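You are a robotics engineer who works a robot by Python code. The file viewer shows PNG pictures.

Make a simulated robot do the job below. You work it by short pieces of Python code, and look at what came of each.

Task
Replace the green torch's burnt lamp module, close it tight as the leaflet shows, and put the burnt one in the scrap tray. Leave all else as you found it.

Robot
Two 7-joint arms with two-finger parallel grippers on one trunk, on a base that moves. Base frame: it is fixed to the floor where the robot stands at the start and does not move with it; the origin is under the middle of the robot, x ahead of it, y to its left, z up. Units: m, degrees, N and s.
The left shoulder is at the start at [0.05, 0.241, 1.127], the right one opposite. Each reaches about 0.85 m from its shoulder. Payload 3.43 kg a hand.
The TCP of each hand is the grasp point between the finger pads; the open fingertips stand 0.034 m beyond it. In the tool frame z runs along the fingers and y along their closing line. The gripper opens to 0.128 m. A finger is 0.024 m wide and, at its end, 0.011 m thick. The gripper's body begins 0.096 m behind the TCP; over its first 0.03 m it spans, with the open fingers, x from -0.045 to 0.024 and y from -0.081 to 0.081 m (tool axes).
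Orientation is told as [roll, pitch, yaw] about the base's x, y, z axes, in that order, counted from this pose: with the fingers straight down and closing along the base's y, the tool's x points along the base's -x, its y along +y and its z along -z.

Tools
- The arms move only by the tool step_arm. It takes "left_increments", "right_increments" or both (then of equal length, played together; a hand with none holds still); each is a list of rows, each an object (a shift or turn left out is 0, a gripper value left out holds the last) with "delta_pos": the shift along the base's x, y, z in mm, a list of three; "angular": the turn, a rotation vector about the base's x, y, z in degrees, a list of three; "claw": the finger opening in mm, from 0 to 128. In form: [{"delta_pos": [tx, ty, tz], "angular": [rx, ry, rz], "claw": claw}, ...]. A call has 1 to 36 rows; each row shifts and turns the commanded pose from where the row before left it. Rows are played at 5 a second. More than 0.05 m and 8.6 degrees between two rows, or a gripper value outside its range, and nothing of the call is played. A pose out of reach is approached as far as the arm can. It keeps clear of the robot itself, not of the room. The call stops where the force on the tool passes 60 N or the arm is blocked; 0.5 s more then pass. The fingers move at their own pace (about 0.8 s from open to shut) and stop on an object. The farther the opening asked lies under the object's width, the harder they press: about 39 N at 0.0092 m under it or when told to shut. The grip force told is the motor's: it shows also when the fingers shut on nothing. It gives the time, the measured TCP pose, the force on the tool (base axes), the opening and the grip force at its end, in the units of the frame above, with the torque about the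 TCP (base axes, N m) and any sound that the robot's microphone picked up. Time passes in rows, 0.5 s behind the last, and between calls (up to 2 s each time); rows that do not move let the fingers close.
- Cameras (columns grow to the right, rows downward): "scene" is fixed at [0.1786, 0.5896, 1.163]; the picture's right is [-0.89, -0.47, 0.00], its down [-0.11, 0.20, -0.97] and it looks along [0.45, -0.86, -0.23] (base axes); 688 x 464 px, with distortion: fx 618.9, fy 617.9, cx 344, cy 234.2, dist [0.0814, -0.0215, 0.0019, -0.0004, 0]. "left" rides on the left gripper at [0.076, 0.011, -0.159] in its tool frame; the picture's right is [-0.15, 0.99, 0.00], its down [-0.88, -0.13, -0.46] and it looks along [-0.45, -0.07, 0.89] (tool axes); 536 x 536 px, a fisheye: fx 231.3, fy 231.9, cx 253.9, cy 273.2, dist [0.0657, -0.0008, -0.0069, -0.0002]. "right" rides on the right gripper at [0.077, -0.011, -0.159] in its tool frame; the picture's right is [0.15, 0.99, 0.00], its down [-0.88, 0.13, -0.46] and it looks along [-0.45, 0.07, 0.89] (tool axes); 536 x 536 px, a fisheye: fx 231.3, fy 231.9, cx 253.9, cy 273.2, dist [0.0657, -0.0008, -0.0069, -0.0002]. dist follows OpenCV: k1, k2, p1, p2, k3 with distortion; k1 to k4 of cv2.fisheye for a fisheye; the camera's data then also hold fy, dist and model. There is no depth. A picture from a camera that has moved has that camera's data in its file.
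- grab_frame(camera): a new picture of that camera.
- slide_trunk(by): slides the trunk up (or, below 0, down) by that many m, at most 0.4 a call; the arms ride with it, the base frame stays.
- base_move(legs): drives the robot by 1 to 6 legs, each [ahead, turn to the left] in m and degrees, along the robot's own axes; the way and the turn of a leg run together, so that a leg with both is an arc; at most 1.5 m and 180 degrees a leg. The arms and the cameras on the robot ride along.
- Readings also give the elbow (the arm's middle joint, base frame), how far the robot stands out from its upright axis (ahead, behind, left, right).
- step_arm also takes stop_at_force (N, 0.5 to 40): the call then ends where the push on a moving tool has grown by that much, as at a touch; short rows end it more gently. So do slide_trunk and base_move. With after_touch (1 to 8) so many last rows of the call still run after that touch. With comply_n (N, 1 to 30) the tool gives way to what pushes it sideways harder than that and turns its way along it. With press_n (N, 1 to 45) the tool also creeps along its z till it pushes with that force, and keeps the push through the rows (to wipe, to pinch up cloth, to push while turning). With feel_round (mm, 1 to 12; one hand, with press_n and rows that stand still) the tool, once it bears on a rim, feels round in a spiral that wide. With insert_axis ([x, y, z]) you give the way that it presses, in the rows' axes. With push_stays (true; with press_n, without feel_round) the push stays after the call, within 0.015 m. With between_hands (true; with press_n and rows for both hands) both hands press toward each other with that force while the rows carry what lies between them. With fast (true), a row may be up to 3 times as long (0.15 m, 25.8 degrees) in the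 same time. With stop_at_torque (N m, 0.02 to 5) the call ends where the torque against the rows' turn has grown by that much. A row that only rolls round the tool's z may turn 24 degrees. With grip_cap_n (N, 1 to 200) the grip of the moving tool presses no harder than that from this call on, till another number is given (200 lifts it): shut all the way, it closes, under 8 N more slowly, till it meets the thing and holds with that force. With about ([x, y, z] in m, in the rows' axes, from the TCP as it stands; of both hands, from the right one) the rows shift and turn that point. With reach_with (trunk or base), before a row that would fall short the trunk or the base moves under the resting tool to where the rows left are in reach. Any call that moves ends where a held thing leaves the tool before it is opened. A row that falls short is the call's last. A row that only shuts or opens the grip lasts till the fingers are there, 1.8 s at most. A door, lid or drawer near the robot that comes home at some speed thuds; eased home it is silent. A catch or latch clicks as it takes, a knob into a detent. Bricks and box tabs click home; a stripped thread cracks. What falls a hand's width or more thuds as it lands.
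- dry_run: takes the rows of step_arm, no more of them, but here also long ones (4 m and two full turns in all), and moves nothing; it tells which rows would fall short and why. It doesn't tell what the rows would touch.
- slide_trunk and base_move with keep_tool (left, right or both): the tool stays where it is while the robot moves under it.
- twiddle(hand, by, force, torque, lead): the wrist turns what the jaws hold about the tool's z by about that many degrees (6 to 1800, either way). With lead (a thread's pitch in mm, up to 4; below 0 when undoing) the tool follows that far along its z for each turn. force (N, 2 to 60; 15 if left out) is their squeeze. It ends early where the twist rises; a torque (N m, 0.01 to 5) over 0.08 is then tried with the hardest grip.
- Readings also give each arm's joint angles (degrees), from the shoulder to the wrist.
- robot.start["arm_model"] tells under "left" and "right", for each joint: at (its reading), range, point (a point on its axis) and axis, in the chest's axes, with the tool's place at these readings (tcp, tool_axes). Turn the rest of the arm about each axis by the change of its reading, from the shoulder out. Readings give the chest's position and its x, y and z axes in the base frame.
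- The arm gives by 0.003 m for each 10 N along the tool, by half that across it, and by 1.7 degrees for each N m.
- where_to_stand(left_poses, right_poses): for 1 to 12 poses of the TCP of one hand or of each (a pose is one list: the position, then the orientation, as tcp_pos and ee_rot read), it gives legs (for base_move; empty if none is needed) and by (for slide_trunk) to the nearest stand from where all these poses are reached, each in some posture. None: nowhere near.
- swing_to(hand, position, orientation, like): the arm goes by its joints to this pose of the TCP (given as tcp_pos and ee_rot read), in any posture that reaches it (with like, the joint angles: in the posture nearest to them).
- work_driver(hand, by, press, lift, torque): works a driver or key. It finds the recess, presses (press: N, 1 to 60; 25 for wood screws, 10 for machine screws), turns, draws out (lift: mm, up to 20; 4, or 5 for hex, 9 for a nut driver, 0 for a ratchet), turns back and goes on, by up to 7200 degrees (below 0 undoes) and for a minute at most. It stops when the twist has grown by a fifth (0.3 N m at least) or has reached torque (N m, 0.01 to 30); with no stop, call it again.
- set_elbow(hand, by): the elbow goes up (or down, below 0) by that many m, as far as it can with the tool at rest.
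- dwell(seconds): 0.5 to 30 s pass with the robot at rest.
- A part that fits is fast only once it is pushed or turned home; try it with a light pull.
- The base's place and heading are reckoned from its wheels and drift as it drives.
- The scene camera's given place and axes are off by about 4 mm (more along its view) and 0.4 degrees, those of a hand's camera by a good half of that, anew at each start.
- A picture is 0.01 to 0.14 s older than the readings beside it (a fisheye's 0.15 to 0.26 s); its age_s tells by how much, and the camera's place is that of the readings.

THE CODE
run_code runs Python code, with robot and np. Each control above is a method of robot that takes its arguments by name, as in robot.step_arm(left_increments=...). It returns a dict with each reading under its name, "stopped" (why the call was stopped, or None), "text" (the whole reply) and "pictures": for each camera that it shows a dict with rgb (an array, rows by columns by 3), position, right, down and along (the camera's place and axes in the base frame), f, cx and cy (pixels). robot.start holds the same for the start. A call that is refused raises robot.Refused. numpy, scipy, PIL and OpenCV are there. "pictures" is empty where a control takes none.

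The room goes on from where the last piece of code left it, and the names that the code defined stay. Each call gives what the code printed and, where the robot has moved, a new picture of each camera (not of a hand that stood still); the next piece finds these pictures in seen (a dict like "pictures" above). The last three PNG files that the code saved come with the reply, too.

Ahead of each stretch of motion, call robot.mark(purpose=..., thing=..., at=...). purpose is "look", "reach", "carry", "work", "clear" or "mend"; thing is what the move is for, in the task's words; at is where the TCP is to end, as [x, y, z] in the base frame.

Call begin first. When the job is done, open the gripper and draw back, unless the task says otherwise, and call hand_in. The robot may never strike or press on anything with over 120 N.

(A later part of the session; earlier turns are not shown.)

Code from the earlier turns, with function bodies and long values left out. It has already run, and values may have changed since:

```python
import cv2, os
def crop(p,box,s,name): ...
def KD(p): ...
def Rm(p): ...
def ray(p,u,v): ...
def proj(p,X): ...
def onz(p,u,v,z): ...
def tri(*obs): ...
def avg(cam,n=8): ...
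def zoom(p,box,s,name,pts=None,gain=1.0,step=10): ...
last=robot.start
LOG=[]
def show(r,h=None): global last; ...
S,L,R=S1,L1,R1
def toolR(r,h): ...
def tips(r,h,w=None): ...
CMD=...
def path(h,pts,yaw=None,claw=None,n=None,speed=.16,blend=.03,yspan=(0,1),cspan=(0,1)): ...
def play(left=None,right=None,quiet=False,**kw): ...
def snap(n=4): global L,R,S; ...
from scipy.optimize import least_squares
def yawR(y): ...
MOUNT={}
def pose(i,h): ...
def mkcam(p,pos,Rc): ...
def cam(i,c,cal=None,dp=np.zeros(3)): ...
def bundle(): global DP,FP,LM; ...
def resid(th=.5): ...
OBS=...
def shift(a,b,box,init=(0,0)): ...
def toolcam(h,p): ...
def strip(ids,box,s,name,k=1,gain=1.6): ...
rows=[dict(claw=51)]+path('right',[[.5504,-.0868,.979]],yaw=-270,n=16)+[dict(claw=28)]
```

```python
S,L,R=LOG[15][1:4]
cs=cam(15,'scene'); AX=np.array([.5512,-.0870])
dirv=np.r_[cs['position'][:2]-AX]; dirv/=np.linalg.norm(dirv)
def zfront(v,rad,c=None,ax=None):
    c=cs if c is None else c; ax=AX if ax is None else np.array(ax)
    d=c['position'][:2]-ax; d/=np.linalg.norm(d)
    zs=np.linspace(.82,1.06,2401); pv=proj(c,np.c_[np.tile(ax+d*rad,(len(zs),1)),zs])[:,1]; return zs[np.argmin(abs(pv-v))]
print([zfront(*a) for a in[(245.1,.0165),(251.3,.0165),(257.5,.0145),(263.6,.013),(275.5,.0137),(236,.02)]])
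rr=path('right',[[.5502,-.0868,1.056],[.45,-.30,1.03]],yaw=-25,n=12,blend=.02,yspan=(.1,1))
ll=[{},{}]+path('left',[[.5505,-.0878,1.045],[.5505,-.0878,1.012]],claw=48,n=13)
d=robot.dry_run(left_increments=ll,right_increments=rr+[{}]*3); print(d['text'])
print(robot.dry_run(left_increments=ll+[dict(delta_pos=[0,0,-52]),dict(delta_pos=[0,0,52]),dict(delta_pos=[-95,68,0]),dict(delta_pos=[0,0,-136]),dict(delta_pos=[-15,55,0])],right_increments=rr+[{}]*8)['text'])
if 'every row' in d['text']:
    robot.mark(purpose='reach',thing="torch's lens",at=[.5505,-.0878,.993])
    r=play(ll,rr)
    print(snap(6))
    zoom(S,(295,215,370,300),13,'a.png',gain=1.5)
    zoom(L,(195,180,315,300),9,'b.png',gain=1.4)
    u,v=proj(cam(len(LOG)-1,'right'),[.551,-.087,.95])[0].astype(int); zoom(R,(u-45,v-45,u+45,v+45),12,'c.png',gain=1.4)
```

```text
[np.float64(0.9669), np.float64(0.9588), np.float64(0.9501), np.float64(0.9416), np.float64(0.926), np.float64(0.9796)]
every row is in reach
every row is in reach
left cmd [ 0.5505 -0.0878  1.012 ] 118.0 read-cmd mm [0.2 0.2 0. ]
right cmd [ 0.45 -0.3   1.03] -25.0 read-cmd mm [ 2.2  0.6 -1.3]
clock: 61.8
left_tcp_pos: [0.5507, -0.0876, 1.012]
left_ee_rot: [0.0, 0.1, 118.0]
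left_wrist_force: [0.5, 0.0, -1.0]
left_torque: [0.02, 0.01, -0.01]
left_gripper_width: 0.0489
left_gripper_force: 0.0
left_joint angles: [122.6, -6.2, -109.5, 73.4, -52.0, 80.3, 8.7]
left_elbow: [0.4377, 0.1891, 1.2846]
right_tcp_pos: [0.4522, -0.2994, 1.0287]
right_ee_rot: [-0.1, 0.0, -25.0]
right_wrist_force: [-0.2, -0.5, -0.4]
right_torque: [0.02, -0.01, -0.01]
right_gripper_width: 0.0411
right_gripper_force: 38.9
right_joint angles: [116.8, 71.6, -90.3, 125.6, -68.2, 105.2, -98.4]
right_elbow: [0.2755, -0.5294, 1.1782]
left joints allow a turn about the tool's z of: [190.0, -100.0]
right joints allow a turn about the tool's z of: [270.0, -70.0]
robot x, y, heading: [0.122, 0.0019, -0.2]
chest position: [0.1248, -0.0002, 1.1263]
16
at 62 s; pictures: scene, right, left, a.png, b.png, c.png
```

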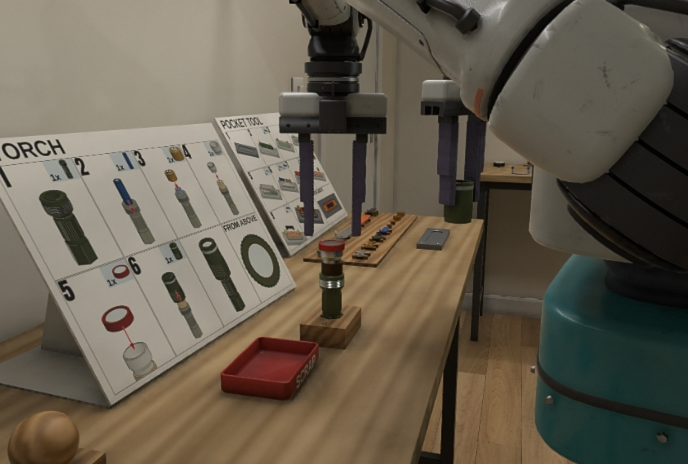

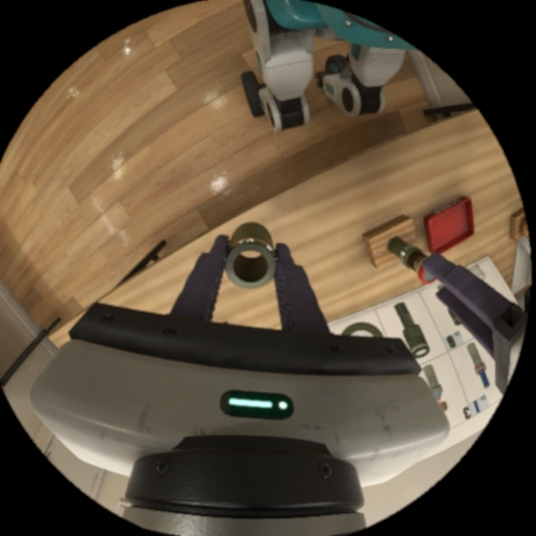

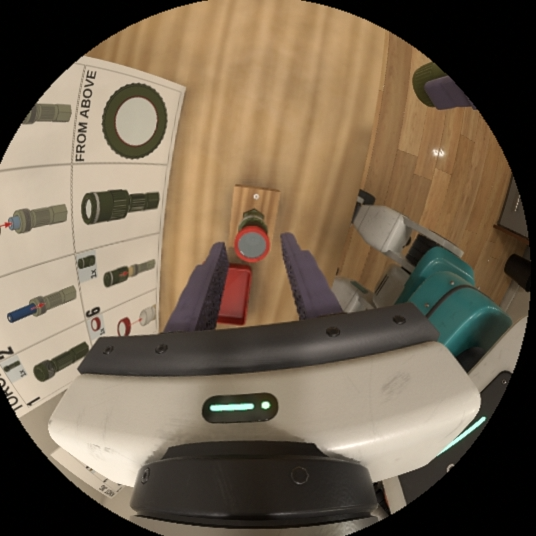

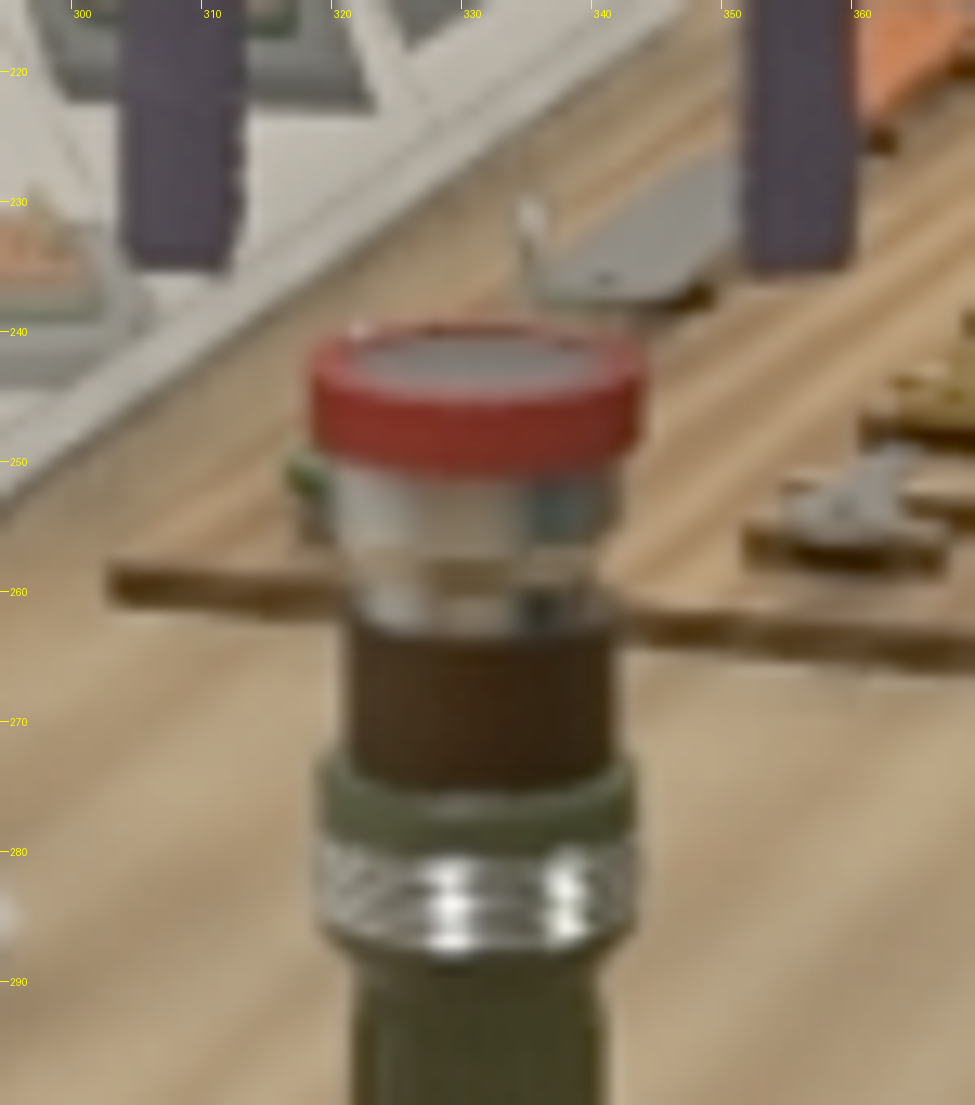

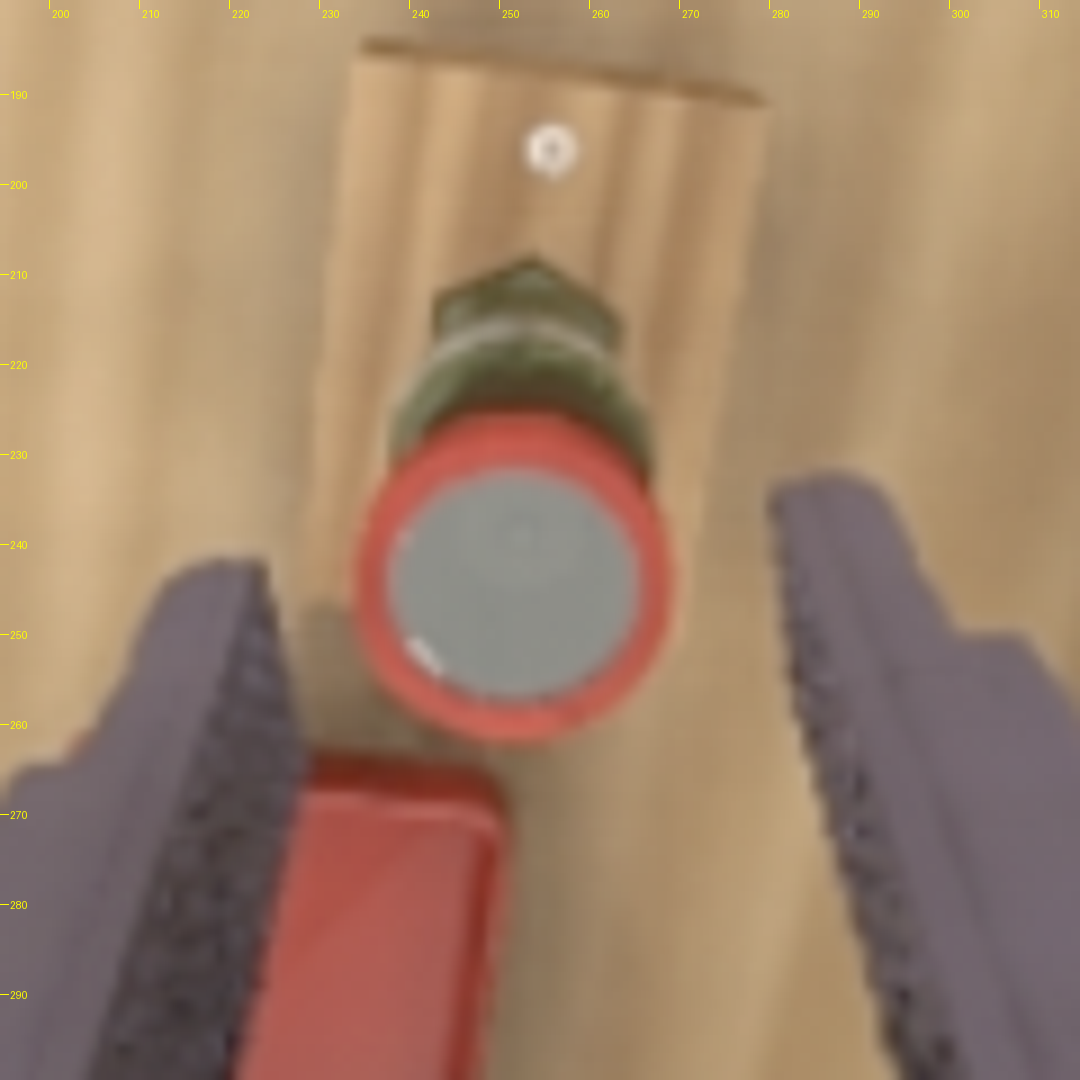

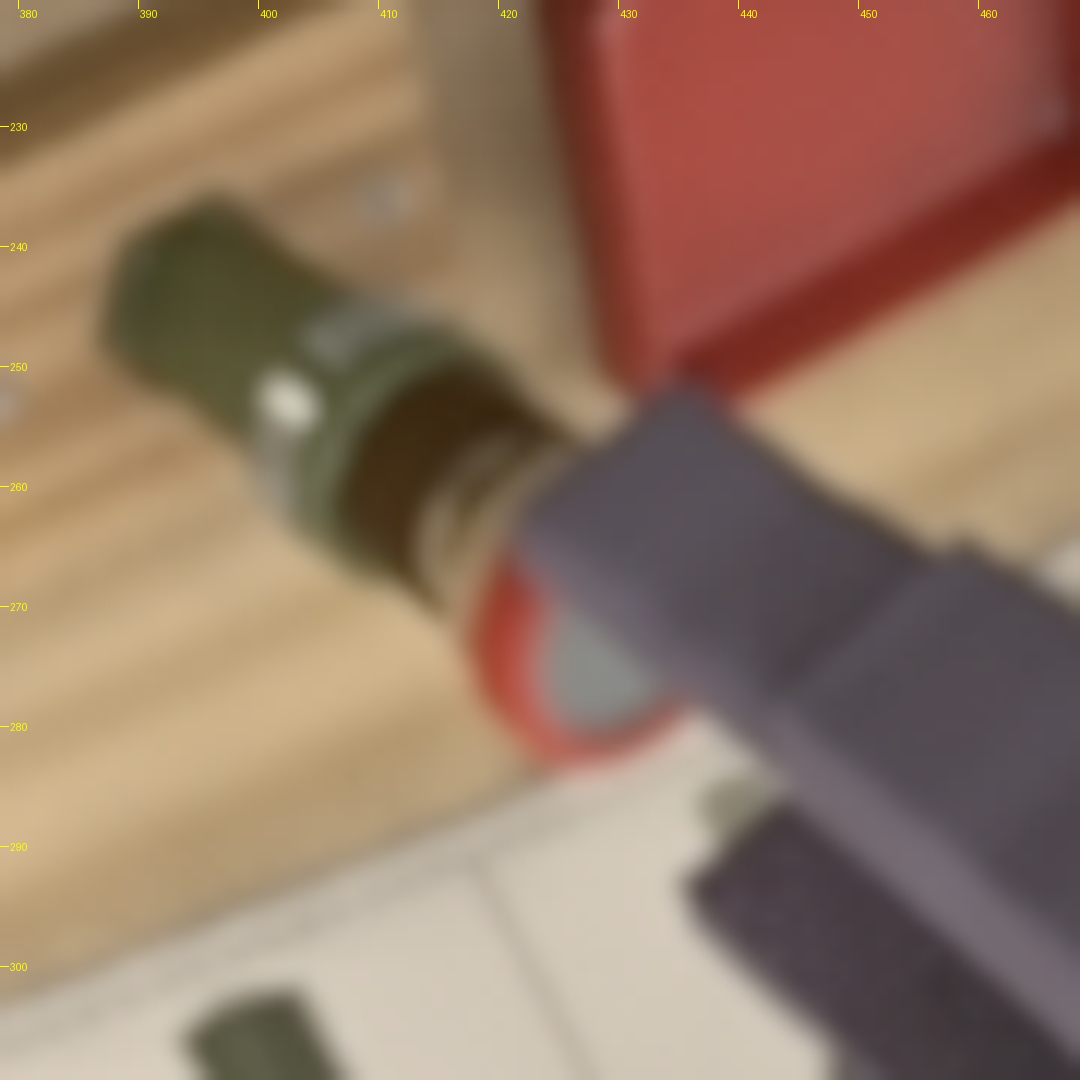

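```python
from scipy.ndimage import map_coordinates as mc
OBS+=[(16,'left',('left',1,-1),224,241.3),(16,'left',('left',-1,-1),229,264.3),(16,'left',('left',1,1),279.6,233.3),(16,'left',('left',-1,1),282.3,257),
(16,'left','screw2',255.8,196),(16,'left','lens',251.6,244.6),(16,'scene','lens',331.3,242.3),(15,'right','screw2',233.6,203.6),(15,'right','screw',268.5,228.5),(1,'right','screw2',268.3,256),
(4,'right','screw2',229.5,212.8),(3,'right','screw',264.6,204.2),(5,'right','screw2',249.8,203),(16,'right','screw',410.2,236),(16,'scene',('left',-1,1),351.8,235.5),(16,'scene',('left',-1,-1),313,235.5)]
bundle(); resid(.7)
def fitcirc(c,ctr,rad,ang=(0,360),w=.0012,fixr=False,chan=None,it=3,n=72):
    im=c['rgb'].astype(float); x=np.array([ctr[0],ctr[1],rad]); z=ctr[2]
    angs=[ang] if np.isscalar(ang[0]) else ang
    A=np.radians(np.concatenate([np.arange(a,b,360/n) for a,b in angs])); t=np.linspace(-w,w,41)
    for k in range(it):
        E=[];Wt=[]
        for a in A:
            X=np.c_[x[0]+(x[2]+t)*np.cos(a),x[1]+(x[2]+t)*np.sin(a),np.full(len(t),z)]; uv=proj(c,X)
            pr=np.stack([cv2.remap(im[...,j].astype(np.float32),uv[None,:,0].astype(np.float32),uv[None,:,1].astype(np.float32),cv2.INTER_CUBIC)[0] for j in range(3)],1)
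            from scipy.ndimage import gaussian_filter1d as gf
            g=gf(pr,3,axis=0,order=1,mode='nearest'); g=np.linalg.norm(g,axis=1) if chan is None else np.maximum(g@np.array(chan,float),0)
            ww=np.maximum(g-.6*g.max(),0)+1e-9; E.append((X[:,:2]*ww[:,None]).sum(0)/ww.sum()); Wt.append(g.max())
        E=np.array(E); Wt=np.minimum(1,np.array(Wt)/np.median(Wt))
        s=least_squares(lambda q:np.r_[Wt*(np.linalg.norm(E-q[:2],axis=1)-q[2])*1000,(q[2]-rad)*(1e5 if fixr else 1)],x,loss='soft_l1' if not fixr else 'linear',f_scale=.1,x_scale=.001); x=s.x
    return np.r_[x[:2],z],x[2],float(np.sqrt(np.mean(s.fun[:-1]**2))),proj(c,np.c_[E,np.full(len(E),z)])
tc=toolcam('left',L)
zt=pose(16,'left')[0][2]+DP[16,'left'][2]-.9665
g=onz(tc,251.6,244.6,zt); f=fitcirc(tc,g,.013,chan=[1,-.5,-.5]); print(g*1000,f[0]*1000,f[1:3])
print(yawR(118)@f[0]*1000)
```

```text
rms px 0.301060436927595
{'scene': array([-0.001 ,  0.0014, -0.0026,  0.0004, -0.001 ,  0.0056]), 'left': array([-0.0015,  0.0003, -0.0002,  0.0038, -0.0003,  0.0009]), 'right': array([ 0.0005,  0.0024, -0.0004,  0.0042, -0.0046,  0.001 ])}
[-0.0005  0.0007 -0.    ]
{'b0': array([ 0.5137, -0.0528,  0.8401]), 'b1': array([ 0.514 , -0.0527,  0.8666]), 'b2': array([ 0.5712, -0.0393,  0.8675]), 'lens': array([ 0.5519, -0.0869,  0.9662]), 'screw': array([ 0.5449, -0.0558,  0.8682]), 'screw2': array([ 0.5583, -0.1178,  0.8693]), 'top': array([ 0.5515, -0.0869,  0.969 ])}
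{(0, 'left'): array([-0.3245, -0.2363,  0.1688]), (0, 'right'): array([ 0.3221, -0.964 , -0.3282]), (1, 'left'): array([-0.943 ,  0.049 , -0.2808]), (1, 'right'): array([0.0659, 0.0589, 0.0905]), (2, 'left'): array([ 0.1548, -0.2695,  0.0123]), (2, 'right'): array([ 0.5281,  0.5511, -0.0176]), (3, 'right'): array([ 0.1632, -0.2008,  0.0479]), (4, 'right'): array([-0.2816,  0.2192, -0.0403]), (5, 'right'): array([ 0.0853, -0.2894, -0.0514]), (15, 'right'): array([ 0.5086, -0.3301,  0.0627]), (16, 'left'): array([-0.5365,  0.0495, -0.0415]), (16, 'right'): array([0.1116, 0.356 , 0.3005])}
0 left b2 [0.1014 1.0874]
2 scene ('right', 1, -1) [0.9442 0.0641]
2 left b2 [ 1.0165 -0.0691]
[ 0.3967 -1.7863 45.5089] [-0.0975 -1.888  45.5089] (np.float64(0.013181276607782419), 0.06864880141593946)
[  1.6212   0.9724 -45.5089]
at 62 s; pictures: none, as the robot has not moved
```

```python
TL=np.array([.5520,-.0869])
robot.mark(purpose='reach',thing="torch's lens",at=[*TL,.9937])
r=play(path('left',[[*TL,.9937]],claw=42,n=4)+[dict(claw=20)],grip_cap_n=12)
i=snap(4); print(i)
zoom(S,(295,215,370,300),13,'a.png',gain=1.5)
zoom(L,(195,180,315,300),9,'b.png',gain=1.4)
tc=toolcam('left',L); f=fitcirc(tc,[0,0,.0272],.0132,chan=[1,-.5,-.5]); print(f[0]*1000,f[1:3])
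```

```text
left cmd [ 0.552  -0.0869  0.9937] 118.0 read-cmd mm [ 0.4  0.9 -0.5]
clock: 64.0
left_tcp_pos: [0.5524, -0.086, 0.9932]
left_ee_rot: [0.0, 0.1, 118.1]
left_wrist_force: [-0.4, -0.2, -0.1]
left_torque: [0.0, -0.02, -0.01]
left_gripper_width: 0.0332
left_gripper_force: 11.4
left_joint angles: [121.0, -6.3, -110.5, 74.3, -53.1, 78.4, 9.2]
left_elbow: [0.4403, 0.1889, 1.2785]
left joints allow a turn about the tool's z of: [190.0, -100.0]
robot x, y, heading: [0.122, 0.0019, -0.2]
chest position: [0.1247, -0.0002, 1.1263]
17
[-0.1228  0.1762 27.2   ] (np.float64(0.013243877043819718), 0.06707714522840347)
at 64 s; pictures: scene, left, a.png, b.png
```

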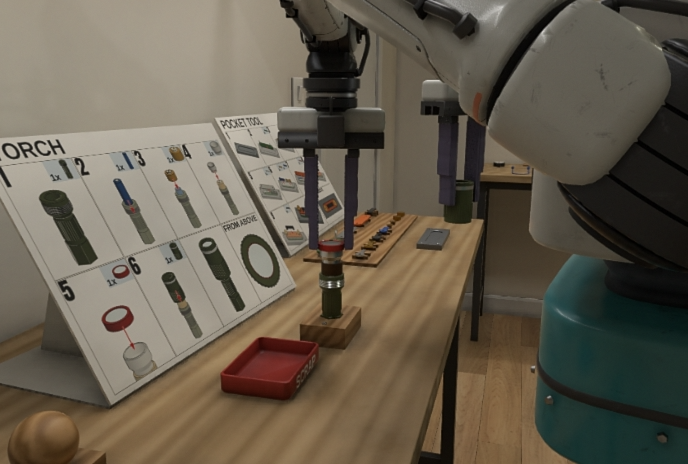

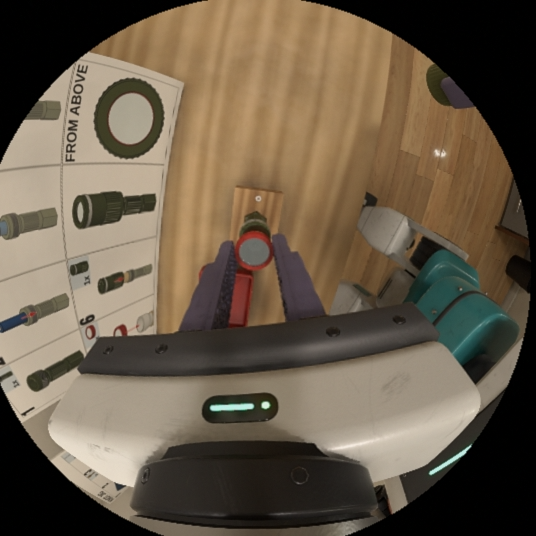

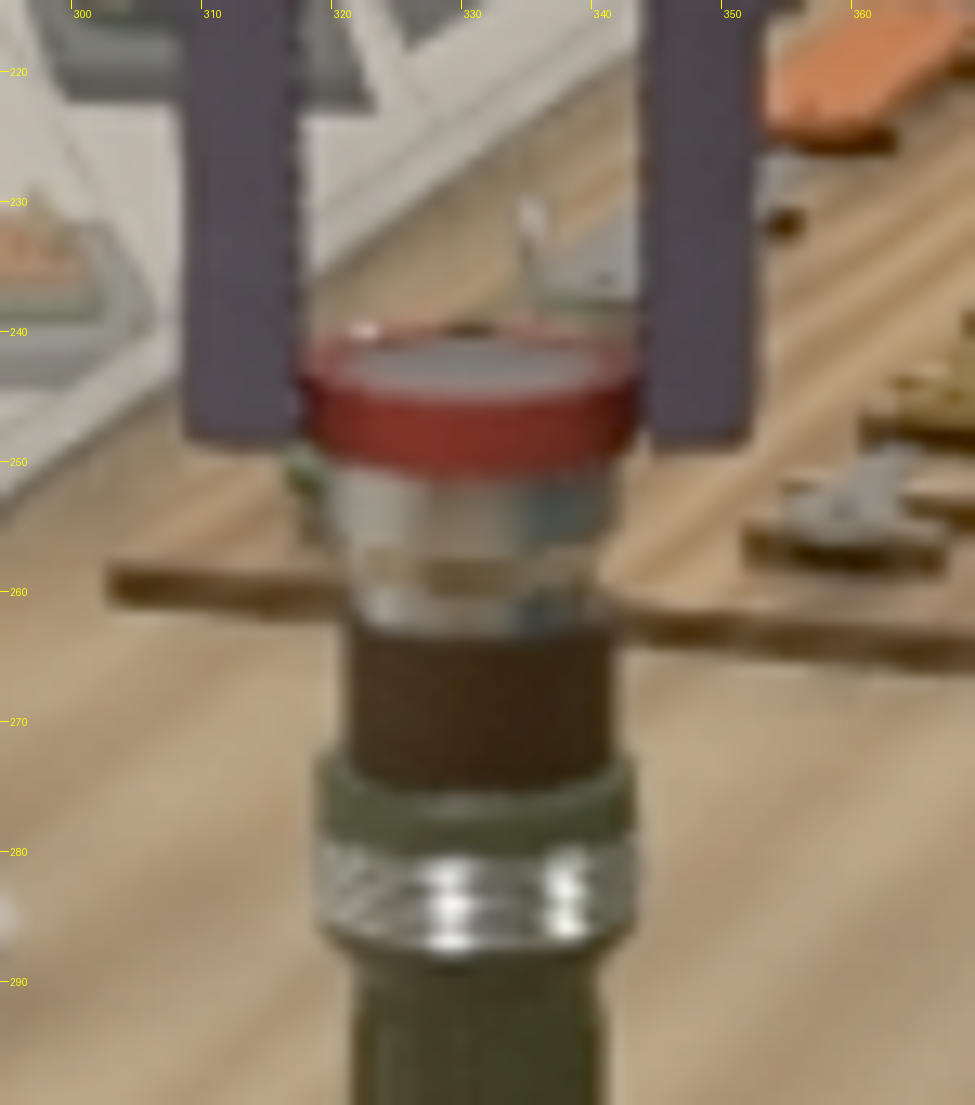

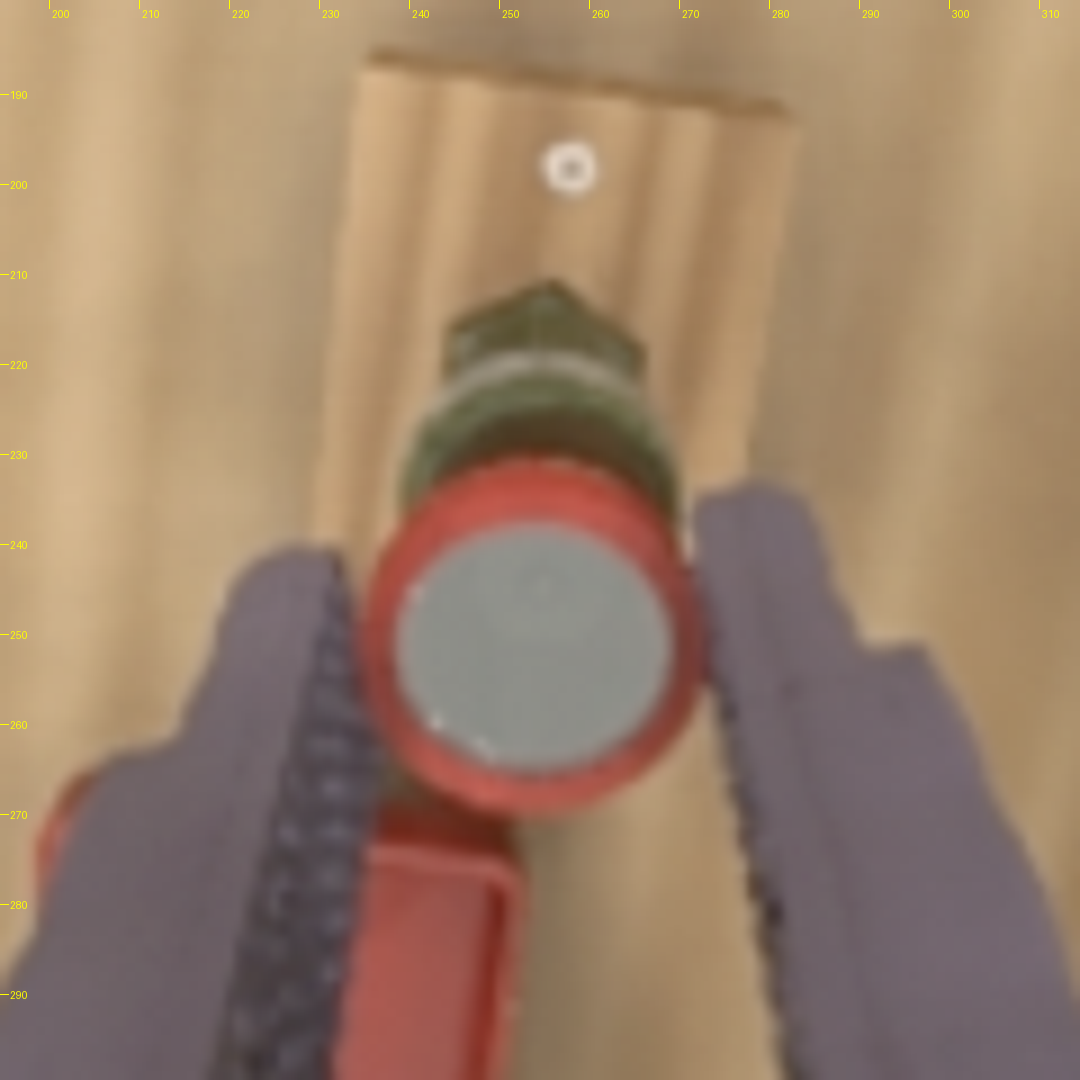

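```python
PL=np.array([.442,.030]); PR=np.array([.456,-.028])
robot.mark(purpose='carry',thing="torch's lens",at=[*PL,.877])
r=play(path('left',[[*TL,1.014]],n=5))
i=snap(4); print(i)
zoom(S,(295,205,370,290),13,'a.png',gain=1.5)
zoom(L,(195,180,315,300),9,'b.png',gain=1.4)
tc=toolcam('left',L); f=fitcirc(tc,[0,0,.0272],.0132,chan=[1,-.5,-.5]); print(f[0]*1000,f[1:3])
```

```text
left cmd [ 0.552  -0.0869  1.014 ] 118.0 read-cmd mm [-0.9 -0.6  0.1]
clock: 65.3
left_tcp_pos: [0.5511, -0.0875, 1.0141]
left_ee_rot: [0.0, 0.1, 118.1]
left_wrist_force: [0.6, -0.1, 0.2]
left_torque: [0.03, -0.01, 0.0]
left_gripper_width: 0.0332
left_gripper_force: 11.2
left_joint angles: [123.1, -6.4, -110.0, 72.8, -51.1, 80.3, 8.0]
left_elbow: [0.4377, 0.1865, 1.287]
left joints allow a turn about the tool's z of: [190.0, -100.0]
robot x, y, heading: [0.122, 0.0019, -0.2]
chest position: [0.1247, -0.0002, 1.126]
18
[-0.11    0.1887 27.2   ] (np.float64(0.013231579793335065), 0.06739165886649787)
at 65 s; pictures: scene, left, a.png, b.png
```

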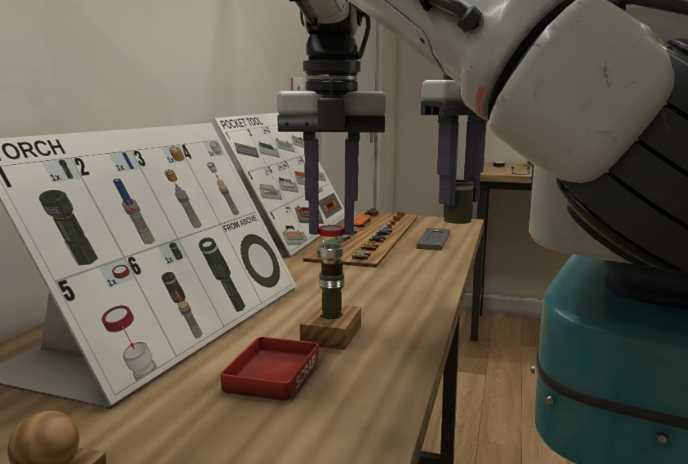

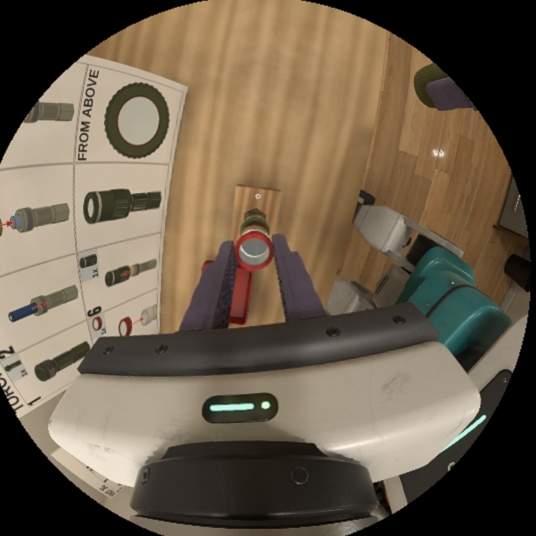

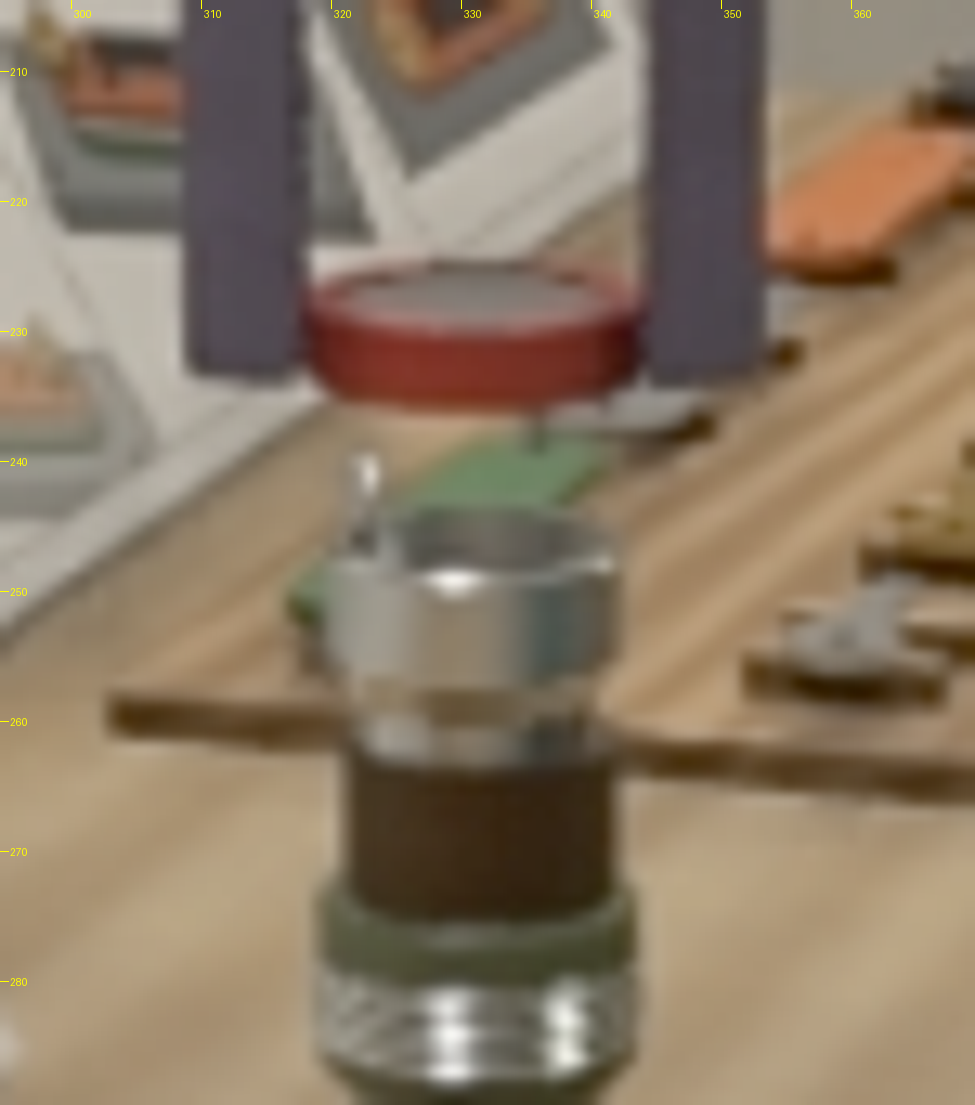

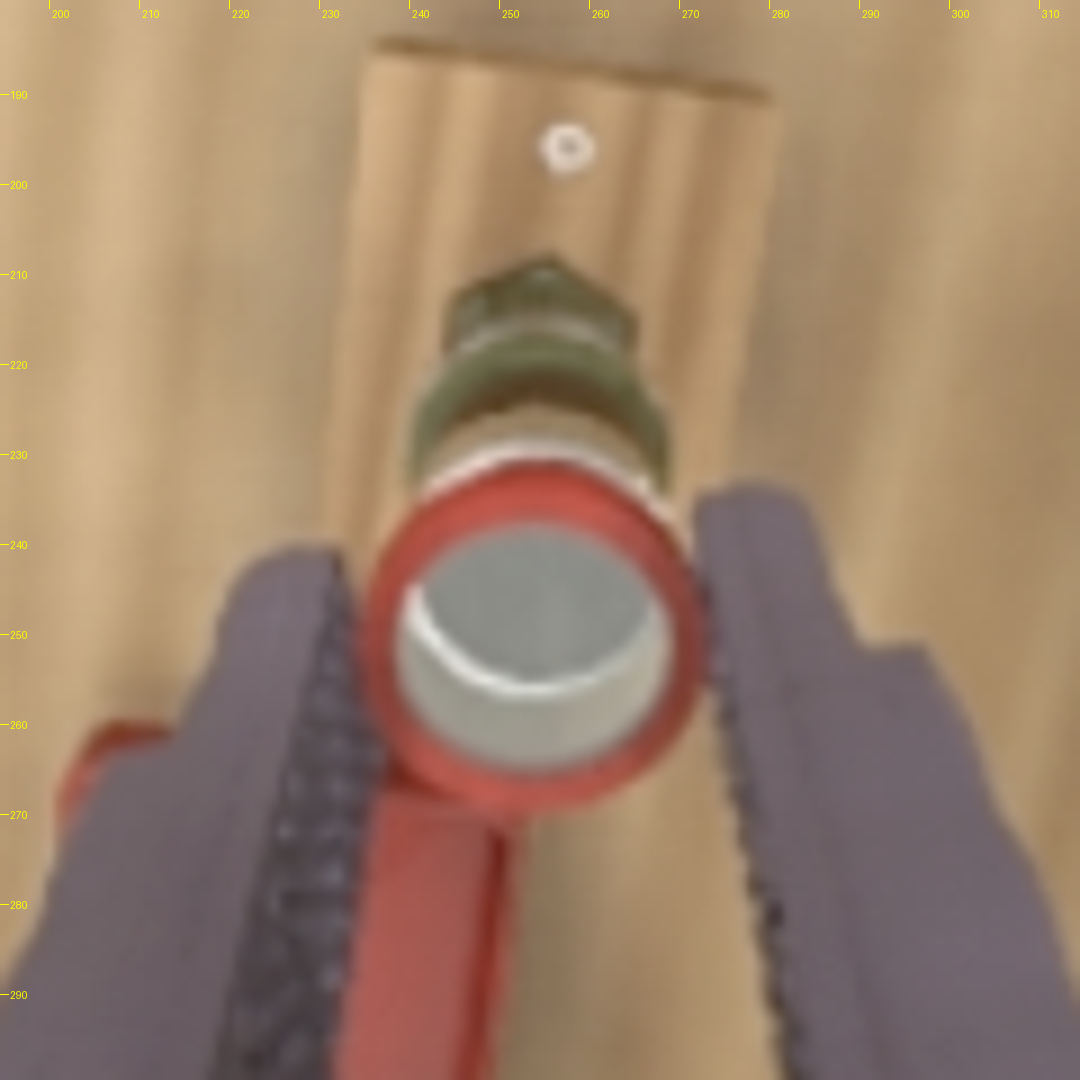

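```python
def sync(h):
    p=last['pictures'].get(h) or robot.grab_frame(camera=h)['pictures'][h]
    Rt=toolR(last,h); CMD[h]['p']=(np.array(last[h+'_tcp_pos'])+p['position']-Rt@MOUNT[h][0])/2; print('sync',CMD[h]['p'])
r=play(path('left',[[.50,-.03,1.012],[*PL,.93],[*PL,.881]],n=11,blend=.05))
i=snap(2)
r=play([dict(delta_pos=[0,0,-1.5])]*7,stop_at_force=2.5)
sync('left'); i=snap(4); print(i)
u,v=proj(cam(i,'scene'),[*PL,.85])[0].astype(int); zoom(S,(u-45,v-45,u+45,v+35),12,'a.png',gain=1.4)
tc=toolcam('left',L); f=fitcirc(tc,[0,0,.0272],.0132,chan=[1,-.5,-.5]); print(f[0]*1000,f[1:3])
```

```text
left cmd [0.442 0.03  0.881] 118.0 read-cmd mm [2.3 0.4 0.1]
clock: 67.9
left_tcp_pos: [0.4443, 0.0304, 0.8811]
left_ee_rot: [0.0, 0.0, 118.1]
left_wrist_force: [-0.1, 0.0, 0.1]
left_torque: [0.0, -0.01, 0.0]
left_gripper_width: 0.0332
left_gripper_force: 11.4
left_joint angles: [124.3, 9.5, -123.2, 119.5, -68.1, 53.3, 30.7]
left_elbow: [0.4353, 0.2759, 1.2917]
left joints allow a turn about the tool's z of: [210.0, -180.0]
robot x, y, heading: [0.122, 0.0019, -0.2]
chest position: [0.1247, -0.0002, 1.1264]
left cmd [0.442  0.03   0.8705] 118.0 read-cmd mm [ 1.  -0.2  4.7]
clock: 69.7
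left_tcp_pos: [0.443, 0.0298, 0.8752]
left_ee_rot: [0.0, 0.1, 118.1]
left_wrist_force: [0.1, 0.2, -0.2]
left_torque: [-0.04, -0.04, 0.02]
left_gripper_width: 0.0332
left_gripper_force: 10.9
left_joint angles: [123.7, 9.0, -123.8, 119.8, -69.2, 52.3, 31.6]
left_elbow: [0.4371, 0.2736, 1.2884]
left joints allow a turn about the tool's z of: [210.0, -180.0]
robot x, y, heading: [0.122, 0.0019, -0.2]
chest position: [0.1247, -0.0002, 1.1264]
stopped in row 6 (left hand): the force on the tool changed by as much as was asked; the commanded pose now lies on the row's line, as far along as the tool got
STOPPED stopped in row 6 (left hand): the force on the tool changed by as much as was asked; the commanded pose now lies on the row's line, as far along as the tool got
sync [0.443  0.0302 0.8751]
20
[-0.0475  0.1809 27.2   ] (np.float64(0.013264289598673805), 0.057938373992919984)
at 70 s; pictures: scene, left, a.png
```

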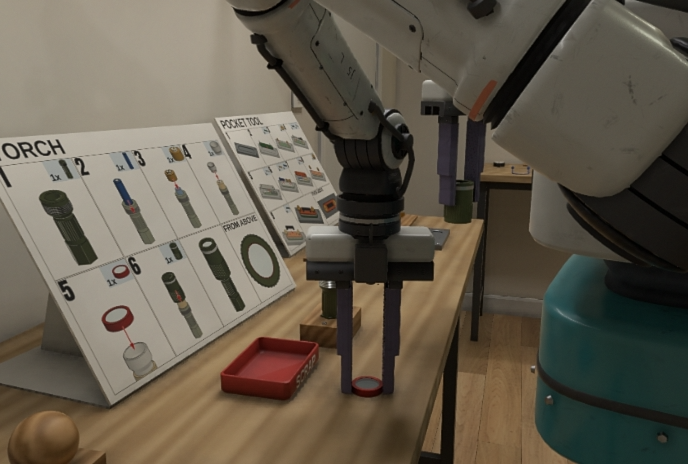

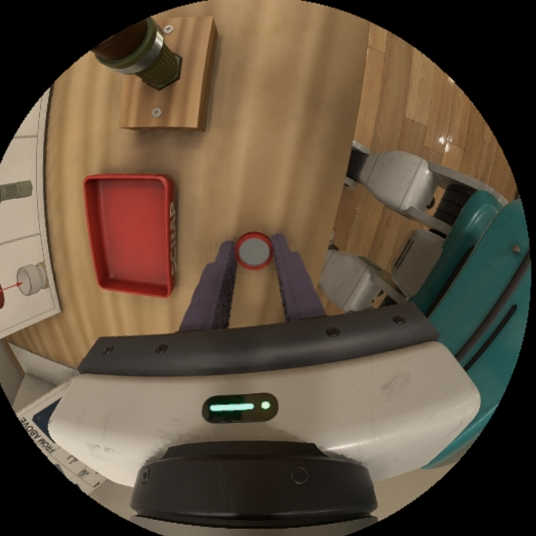

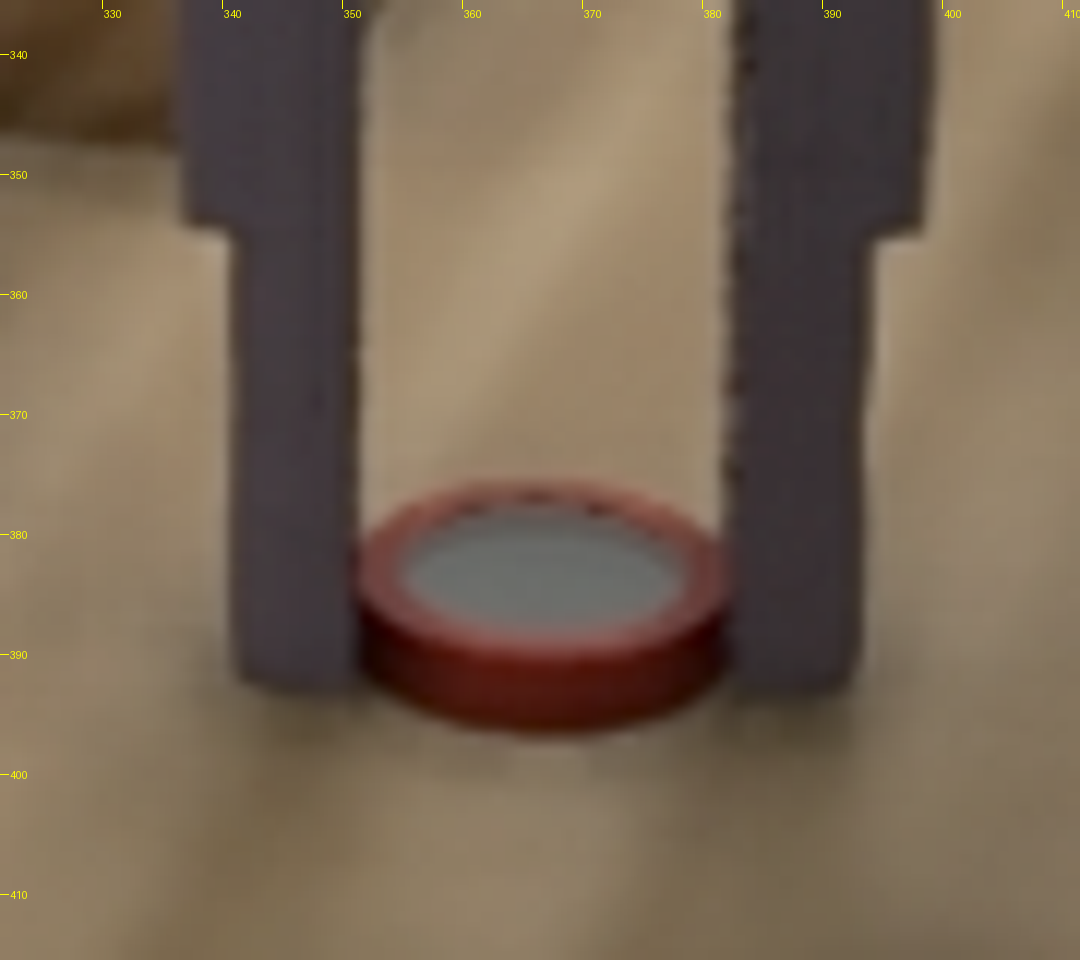

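```python
CMD['left']['p'][:2]=PL
robot.mark(purpose='clear',thing="torch's lens",at=[*PL,.93])
r=play([dict(claw=45)],quiet=True)
robot.mark(purpose='reach',thing="torch's reflector",at=[*TL,.982])
r=play(path('left',[[*PL,.94],[.50,-.03,1.018],[*TL,1.018],[*TL,1.004]],n=13,blend=.05))
i=snap(6); print(i)
zoom(S,(295,215,370,300),13,'a.png',gain=1.5)
zoom(L,(195,180,315,300),9,'b.png',gain=1.2)
def locate(i,h='left'):
    # hand position from the block's screw, height from the readings
    c=cam(i,h); u,v=proj(c,LM['screw2'])[0]; im=c['rgb'][...,2].astype(float)
    for k in range(3):
        V,U=np.mgrid[int(v)-7:int(v)+9,int(u)-7:int(u)+9]; w=im[V,U]; rr=np.hypot(U-u,V-v); bg=np.median(w[(rr>5)&(rr<7)]); w=np.clip((w-bg)/(w.max()-bg)-.2,0,.3)*(rr<5.5); u,v=(w*U).sum()/w.sum(),(w*V).sum()/w.sum()
    X=onz(c,u,v,LM['screw2'][2]); return pose(i,h)[0]+LM['screw2']-X,(u,v)
for k in (16,17,18,i): print(k,locate(k),LOG[k][0]['left_ee_rot'])
```

```text
left cmd [0.442  0.03   0.8751] 118.0 read-cmd mm [ 1.    -0.2    0.098]
clock: 70.2
left_tcp_pos: [0.443, 0.0298, 0.8752]
left_ee_rot: [0.0, 0.1, 118.1]
left_wrist_force: [0.2, -0.2, -0.5]
left_mean force: [0.15, 0.19, -0.24]
left_torque: [-0.03, 0.01, -0.01]
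left_gripper_width: 0.0448
left_gripper_force: 0.1
left_joint angles: [123.7, 9.0, -123.8, 119.8, -69.3, 52.3, 31.6]
left_elbow: [0.4371, 0.2736, 1.2884]
left joints allow a turn about the tool's z of: [210.0, -180.0]
robot x, y, heading: [0.122, 0.0019, -0.2]
chest position: [0.1247, -0.0002, 1.1264]
left cmd [ 0.552  -0.0869  1.004 ] 118.0 read-cmd mm [0.3 0.3 0. ]
clock: 73.2
left_tcp_pos: [0.5523, -0.0866, 1.004]
left_ee_rot: [0.0, 0.0, 118.0]
left_wrist_force: [0.6, -0.5, -0.5]
left_torque: [-0.03, 0.01, -0.04]
left_gripper_width: 0.0448
left_gripper_force: 0.0
left_joint angles: [122.3, -6.3, -110.4, 73.7, -51.8, 79.4, 8.5]
left_elbow: [0.4357, 0.1885, 1.2861]
left joints allow a turn about the tool's z of: [190.0, -100.0]
robot x, y, heading: [0.122, 0.0019, -0.2]
chest position: [0.1247, -0.0002, 1.1259]
21
16 (array([ 0.5504, -0.0874,  1.0121]), (np.float64(255.89976958525344), np.float64(196.12235023041472))) [0.0, 0.1, 118.0]
17 (array([ 0.5526, -0.0863,  0.9928]), (np.float64(257.99661399548535), np.float64(198.1647855530474))) [0.0, 0.1, 118.1]
18 (array([ 0.5526, -0.0867,  1.0137]), (np.float64(257.6635572139304), np.float64(196.01710199004978))) [0.0, 0.1, 118.1]
21 (array([ 0.5518, -0.0864,  1.0044]), (np.float64(257.14325008251734), np.float64(196.50275057762133))) [0.0, 0.0, 118.0]
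at 73 s; pictures: scene, left, a.png, b.png
```

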